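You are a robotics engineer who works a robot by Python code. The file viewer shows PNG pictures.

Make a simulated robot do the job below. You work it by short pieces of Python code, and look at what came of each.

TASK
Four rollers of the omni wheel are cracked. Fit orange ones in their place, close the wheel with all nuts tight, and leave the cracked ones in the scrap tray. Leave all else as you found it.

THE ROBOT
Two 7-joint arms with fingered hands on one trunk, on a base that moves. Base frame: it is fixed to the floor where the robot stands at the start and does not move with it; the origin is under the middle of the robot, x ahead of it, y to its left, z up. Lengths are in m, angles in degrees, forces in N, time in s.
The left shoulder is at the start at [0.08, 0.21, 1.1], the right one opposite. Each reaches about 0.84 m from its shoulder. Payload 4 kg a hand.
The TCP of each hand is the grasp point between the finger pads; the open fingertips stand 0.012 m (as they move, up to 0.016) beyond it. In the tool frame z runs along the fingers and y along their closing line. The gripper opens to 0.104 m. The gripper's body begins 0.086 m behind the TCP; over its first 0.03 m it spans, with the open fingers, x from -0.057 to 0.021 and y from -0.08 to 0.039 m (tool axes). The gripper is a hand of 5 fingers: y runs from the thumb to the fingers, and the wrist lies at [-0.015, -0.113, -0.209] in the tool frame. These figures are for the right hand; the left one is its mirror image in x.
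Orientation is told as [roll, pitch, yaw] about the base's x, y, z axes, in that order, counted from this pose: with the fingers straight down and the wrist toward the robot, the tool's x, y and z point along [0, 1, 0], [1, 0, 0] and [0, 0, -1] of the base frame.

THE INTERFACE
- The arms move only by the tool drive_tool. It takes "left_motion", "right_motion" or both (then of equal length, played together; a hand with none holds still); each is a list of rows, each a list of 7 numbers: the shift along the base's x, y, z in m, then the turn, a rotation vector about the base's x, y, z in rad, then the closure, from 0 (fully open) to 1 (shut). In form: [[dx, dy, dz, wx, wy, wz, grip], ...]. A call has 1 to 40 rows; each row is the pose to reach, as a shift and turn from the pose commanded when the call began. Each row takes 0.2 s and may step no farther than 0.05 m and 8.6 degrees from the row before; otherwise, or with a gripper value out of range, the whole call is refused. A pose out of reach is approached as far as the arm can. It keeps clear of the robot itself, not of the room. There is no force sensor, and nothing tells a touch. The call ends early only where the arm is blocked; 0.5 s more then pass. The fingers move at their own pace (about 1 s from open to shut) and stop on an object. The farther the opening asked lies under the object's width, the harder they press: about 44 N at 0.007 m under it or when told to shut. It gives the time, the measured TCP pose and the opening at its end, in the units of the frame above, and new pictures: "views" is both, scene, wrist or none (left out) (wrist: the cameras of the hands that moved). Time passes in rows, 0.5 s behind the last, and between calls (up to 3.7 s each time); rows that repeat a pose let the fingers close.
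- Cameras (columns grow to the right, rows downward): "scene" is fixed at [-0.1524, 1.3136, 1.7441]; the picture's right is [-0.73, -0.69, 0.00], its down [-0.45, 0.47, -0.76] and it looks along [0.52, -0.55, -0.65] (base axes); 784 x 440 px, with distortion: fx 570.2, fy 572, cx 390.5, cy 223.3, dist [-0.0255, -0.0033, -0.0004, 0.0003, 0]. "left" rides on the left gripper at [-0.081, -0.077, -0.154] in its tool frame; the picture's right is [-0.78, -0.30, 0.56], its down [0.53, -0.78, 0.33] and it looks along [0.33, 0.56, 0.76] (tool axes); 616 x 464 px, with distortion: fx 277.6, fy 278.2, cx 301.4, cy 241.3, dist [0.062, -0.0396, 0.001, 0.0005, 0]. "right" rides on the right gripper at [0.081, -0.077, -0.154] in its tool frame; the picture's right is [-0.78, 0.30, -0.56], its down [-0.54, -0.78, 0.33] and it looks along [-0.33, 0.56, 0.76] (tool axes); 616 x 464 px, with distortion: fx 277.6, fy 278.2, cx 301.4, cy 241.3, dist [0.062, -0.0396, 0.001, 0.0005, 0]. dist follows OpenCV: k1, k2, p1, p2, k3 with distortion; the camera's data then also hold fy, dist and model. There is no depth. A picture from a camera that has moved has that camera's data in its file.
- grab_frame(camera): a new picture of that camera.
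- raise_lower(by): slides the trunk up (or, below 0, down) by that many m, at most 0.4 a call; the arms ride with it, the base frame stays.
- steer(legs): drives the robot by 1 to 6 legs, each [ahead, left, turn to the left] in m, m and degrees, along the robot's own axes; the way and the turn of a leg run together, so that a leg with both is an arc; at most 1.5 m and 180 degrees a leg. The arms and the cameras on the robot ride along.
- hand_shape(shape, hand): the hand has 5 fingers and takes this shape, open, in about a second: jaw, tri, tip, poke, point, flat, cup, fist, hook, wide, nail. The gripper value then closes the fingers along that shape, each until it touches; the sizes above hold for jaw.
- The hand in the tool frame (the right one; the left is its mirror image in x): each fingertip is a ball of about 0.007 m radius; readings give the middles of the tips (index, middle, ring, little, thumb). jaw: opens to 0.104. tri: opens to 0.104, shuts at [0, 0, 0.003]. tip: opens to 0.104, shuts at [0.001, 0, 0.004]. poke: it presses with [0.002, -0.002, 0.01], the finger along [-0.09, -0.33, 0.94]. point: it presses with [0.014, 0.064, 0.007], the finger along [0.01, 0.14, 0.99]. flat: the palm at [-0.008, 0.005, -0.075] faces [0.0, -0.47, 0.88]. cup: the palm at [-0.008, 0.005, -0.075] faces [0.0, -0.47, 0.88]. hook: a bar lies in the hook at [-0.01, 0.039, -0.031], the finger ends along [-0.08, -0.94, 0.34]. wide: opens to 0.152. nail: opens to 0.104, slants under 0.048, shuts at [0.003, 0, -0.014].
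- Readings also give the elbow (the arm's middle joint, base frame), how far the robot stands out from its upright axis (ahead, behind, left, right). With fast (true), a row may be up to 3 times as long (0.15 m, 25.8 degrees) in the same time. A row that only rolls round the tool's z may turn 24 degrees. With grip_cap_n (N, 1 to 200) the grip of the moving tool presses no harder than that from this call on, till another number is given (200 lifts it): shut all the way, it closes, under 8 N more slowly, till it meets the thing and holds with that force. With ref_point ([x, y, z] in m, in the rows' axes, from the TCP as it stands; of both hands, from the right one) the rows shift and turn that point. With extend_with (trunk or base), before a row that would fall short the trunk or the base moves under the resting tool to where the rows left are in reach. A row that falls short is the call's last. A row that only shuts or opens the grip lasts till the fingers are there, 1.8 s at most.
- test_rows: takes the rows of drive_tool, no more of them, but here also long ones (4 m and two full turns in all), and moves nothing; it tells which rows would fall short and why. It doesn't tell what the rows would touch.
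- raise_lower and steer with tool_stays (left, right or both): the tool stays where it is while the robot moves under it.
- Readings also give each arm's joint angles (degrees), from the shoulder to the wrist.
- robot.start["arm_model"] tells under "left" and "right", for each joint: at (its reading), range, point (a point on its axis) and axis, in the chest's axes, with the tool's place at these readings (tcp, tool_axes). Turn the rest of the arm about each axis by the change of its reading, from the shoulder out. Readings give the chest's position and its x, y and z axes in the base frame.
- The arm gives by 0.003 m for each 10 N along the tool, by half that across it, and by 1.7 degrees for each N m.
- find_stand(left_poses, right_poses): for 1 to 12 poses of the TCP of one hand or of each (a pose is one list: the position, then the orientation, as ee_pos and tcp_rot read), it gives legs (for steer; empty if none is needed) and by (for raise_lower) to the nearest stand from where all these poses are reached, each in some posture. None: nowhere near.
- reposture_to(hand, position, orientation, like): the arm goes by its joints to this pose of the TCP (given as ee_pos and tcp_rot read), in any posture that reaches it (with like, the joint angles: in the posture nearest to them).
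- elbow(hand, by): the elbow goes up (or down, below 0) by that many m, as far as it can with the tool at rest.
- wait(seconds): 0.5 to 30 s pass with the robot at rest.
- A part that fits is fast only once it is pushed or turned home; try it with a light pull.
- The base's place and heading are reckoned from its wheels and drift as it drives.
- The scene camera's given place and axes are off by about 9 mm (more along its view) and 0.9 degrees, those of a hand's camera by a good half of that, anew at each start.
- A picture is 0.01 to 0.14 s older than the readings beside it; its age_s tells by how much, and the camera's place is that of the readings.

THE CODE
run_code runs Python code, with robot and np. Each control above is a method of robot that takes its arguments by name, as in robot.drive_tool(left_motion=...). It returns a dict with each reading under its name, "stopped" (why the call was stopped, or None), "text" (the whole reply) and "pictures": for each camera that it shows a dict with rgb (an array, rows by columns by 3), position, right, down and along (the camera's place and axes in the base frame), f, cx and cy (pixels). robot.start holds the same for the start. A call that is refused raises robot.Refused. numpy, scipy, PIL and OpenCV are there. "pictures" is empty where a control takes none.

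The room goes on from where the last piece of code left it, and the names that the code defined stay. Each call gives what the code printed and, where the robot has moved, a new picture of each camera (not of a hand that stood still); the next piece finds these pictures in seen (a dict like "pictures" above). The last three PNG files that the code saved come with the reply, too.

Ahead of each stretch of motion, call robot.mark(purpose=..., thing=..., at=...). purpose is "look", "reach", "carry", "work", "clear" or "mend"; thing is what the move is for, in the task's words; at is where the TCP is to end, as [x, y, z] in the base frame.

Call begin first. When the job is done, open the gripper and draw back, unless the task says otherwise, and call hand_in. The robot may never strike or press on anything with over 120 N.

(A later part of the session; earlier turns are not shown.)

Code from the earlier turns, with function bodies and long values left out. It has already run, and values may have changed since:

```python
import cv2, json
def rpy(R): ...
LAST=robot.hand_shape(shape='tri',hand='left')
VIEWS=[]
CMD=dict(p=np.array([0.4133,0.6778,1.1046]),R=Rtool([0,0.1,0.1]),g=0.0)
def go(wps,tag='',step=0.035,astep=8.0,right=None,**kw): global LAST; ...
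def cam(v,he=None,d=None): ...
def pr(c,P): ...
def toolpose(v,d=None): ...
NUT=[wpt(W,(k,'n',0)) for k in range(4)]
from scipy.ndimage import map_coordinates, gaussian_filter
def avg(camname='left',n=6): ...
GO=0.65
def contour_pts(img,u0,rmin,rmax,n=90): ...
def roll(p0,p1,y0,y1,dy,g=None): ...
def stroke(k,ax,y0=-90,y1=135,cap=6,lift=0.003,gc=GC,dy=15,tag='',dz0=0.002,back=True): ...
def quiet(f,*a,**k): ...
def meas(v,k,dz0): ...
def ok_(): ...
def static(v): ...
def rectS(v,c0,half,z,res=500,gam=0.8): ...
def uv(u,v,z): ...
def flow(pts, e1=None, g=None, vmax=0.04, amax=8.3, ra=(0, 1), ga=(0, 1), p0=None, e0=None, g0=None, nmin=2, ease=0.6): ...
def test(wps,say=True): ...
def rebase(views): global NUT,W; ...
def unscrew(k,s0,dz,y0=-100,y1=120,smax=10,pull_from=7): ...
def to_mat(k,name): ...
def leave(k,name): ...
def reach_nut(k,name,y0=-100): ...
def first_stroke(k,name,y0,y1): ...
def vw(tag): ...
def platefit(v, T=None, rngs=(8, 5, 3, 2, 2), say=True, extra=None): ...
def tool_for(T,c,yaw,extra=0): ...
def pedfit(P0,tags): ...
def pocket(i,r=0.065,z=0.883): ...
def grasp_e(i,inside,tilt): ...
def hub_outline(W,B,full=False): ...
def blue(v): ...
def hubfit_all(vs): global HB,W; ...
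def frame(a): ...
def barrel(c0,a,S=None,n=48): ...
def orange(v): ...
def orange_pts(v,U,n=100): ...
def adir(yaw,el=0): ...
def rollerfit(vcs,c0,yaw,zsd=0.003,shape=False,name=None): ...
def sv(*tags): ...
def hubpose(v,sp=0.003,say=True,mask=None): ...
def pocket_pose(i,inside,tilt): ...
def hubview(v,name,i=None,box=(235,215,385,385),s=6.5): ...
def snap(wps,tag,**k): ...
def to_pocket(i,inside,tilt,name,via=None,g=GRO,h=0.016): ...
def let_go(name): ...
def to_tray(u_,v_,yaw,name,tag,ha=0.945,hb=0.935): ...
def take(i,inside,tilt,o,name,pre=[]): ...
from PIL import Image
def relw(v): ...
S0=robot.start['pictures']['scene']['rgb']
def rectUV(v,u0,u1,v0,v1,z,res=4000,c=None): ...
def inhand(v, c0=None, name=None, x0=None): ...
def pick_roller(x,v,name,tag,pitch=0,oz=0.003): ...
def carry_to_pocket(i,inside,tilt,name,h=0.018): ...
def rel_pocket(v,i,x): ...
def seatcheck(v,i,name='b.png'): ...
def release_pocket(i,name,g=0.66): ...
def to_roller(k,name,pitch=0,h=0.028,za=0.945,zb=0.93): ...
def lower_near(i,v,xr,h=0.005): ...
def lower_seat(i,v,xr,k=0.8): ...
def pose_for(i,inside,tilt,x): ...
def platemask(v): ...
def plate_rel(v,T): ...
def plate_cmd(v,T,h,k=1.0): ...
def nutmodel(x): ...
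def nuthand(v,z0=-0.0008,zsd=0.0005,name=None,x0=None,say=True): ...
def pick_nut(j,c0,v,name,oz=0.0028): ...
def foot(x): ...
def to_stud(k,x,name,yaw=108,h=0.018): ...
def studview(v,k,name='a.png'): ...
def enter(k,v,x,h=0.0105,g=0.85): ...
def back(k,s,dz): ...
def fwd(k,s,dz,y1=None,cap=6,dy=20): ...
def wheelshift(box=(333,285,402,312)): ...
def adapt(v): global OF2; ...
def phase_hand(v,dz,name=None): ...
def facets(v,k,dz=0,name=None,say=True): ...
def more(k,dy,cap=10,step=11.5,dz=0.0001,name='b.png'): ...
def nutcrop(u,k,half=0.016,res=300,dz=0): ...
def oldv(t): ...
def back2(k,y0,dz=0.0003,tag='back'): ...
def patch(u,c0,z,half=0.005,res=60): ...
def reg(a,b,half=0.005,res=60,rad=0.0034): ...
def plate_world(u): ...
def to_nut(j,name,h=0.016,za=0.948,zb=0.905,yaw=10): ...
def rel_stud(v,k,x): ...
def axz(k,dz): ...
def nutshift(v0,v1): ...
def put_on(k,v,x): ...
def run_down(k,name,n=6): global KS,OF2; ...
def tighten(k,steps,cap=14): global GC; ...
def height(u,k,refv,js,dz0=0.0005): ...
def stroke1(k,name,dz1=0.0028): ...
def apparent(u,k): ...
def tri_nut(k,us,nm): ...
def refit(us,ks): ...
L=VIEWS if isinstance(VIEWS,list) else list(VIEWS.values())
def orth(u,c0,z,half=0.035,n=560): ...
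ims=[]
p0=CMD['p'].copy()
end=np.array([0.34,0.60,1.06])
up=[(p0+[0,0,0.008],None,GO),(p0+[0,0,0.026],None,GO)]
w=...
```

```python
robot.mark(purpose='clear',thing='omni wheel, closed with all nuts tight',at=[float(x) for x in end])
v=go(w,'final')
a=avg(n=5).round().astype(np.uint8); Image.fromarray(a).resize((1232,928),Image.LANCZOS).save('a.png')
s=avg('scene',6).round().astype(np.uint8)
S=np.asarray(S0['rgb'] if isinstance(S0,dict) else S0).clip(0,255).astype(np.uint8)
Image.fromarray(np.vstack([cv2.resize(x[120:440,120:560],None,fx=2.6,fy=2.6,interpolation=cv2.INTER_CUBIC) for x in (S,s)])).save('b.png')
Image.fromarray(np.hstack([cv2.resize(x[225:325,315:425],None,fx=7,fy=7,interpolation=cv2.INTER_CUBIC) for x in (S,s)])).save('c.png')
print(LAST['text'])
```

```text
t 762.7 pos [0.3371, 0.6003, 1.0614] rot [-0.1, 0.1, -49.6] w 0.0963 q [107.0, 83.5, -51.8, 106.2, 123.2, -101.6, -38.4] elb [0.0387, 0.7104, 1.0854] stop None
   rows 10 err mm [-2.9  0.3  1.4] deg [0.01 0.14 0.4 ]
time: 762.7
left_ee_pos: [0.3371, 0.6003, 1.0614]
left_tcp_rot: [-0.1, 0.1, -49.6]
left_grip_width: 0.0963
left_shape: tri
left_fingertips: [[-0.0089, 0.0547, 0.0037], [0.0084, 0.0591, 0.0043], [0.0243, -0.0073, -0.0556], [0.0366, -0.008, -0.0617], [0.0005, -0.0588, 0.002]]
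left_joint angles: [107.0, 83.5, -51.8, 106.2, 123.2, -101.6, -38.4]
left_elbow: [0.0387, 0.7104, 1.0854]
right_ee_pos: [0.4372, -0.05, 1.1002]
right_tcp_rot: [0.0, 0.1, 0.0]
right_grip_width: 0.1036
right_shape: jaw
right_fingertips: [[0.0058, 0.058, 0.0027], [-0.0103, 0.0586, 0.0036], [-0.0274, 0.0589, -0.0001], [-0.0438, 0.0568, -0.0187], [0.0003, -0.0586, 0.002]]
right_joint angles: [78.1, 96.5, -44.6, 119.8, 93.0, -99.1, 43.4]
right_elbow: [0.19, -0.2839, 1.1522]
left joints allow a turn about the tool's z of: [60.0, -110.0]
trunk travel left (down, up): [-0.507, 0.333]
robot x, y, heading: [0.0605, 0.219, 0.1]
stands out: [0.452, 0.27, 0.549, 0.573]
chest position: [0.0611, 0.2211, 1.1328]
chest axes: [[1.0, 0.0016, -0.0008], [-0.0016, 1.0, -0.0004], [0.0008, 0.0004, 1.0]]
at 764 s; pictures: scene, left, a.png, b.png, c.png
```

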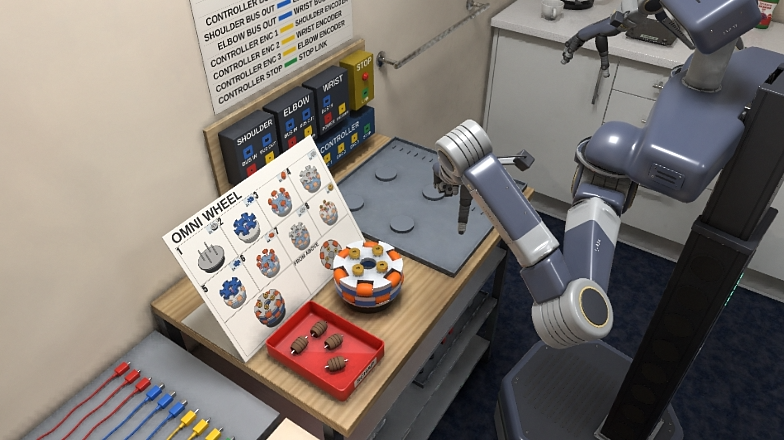

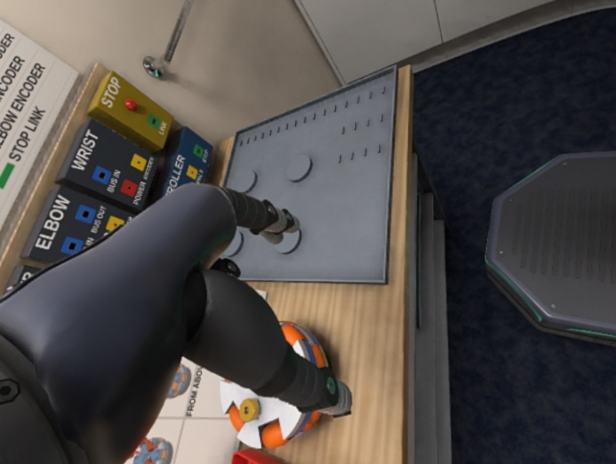

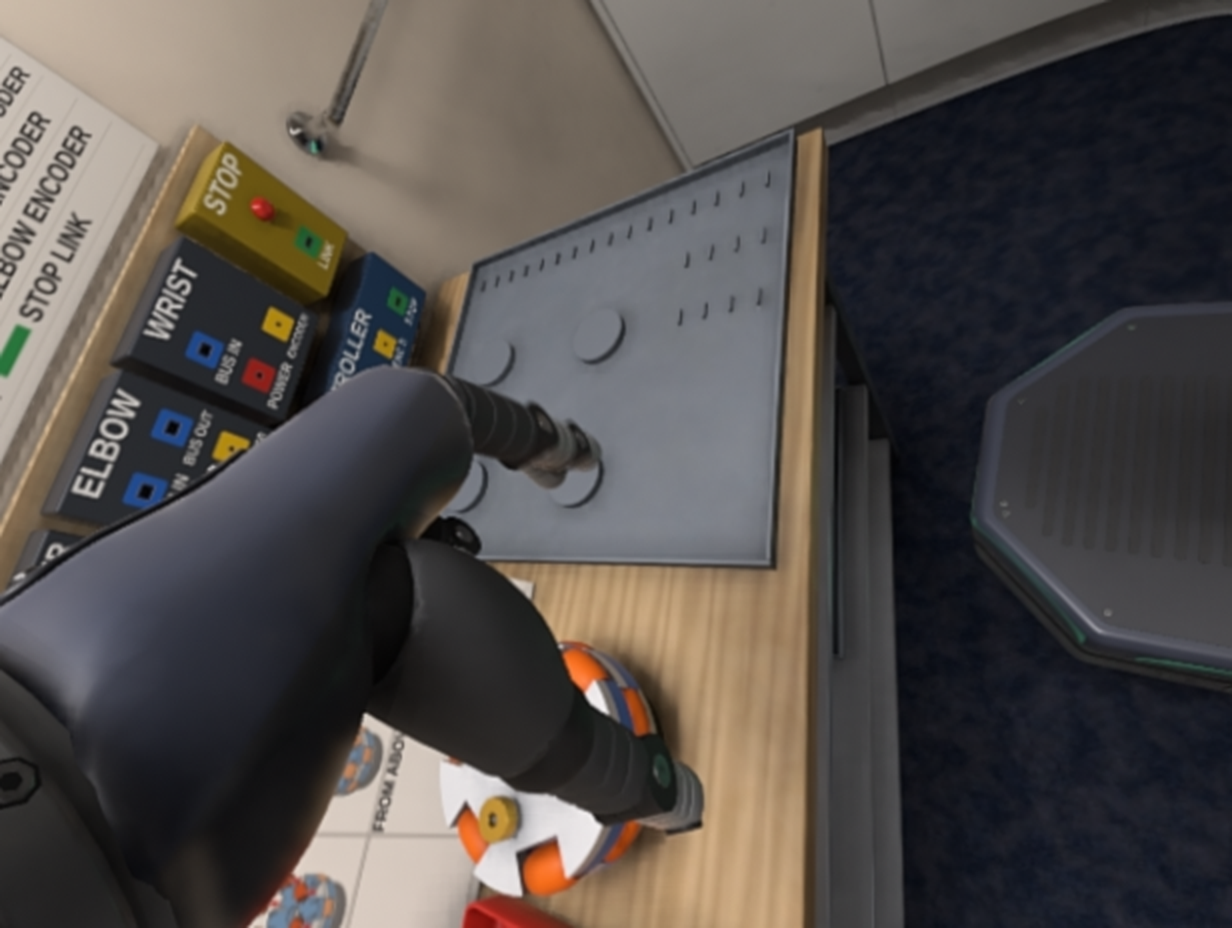

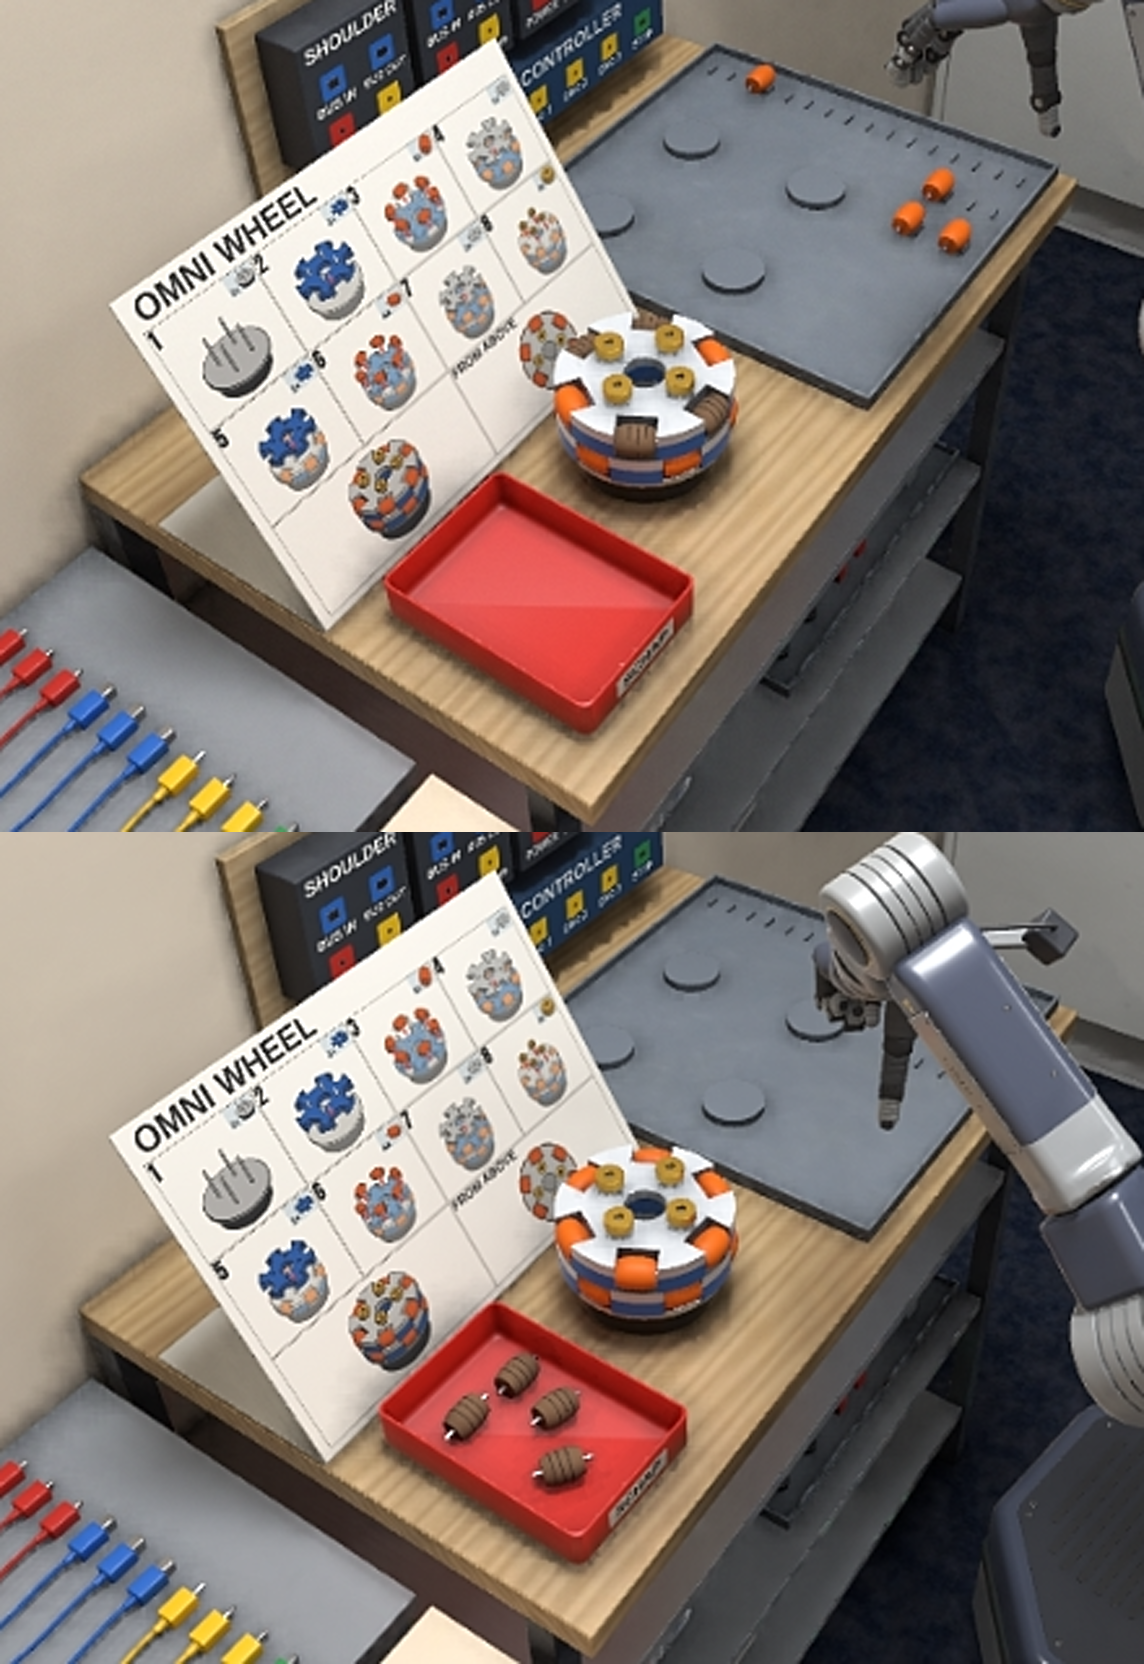

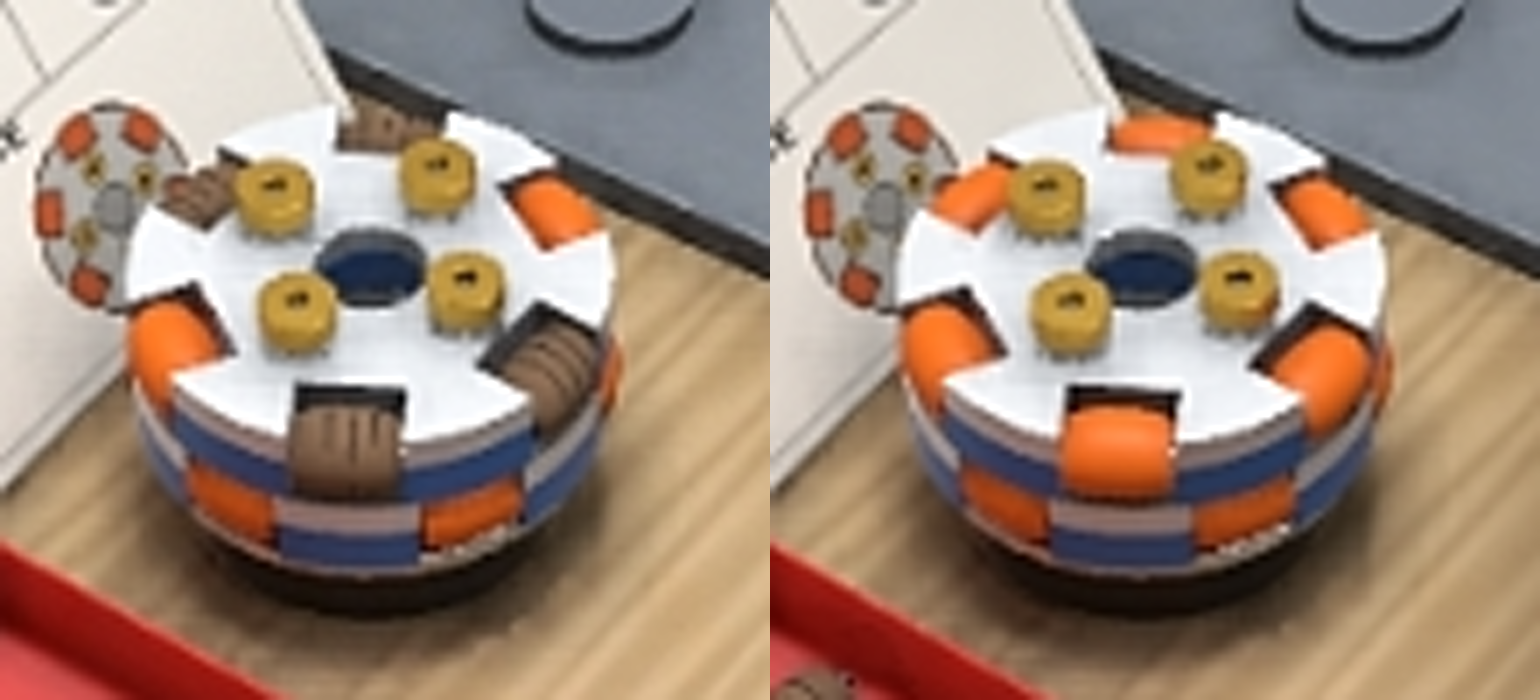

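Request:
hand_in()

```text
Handed in.
```

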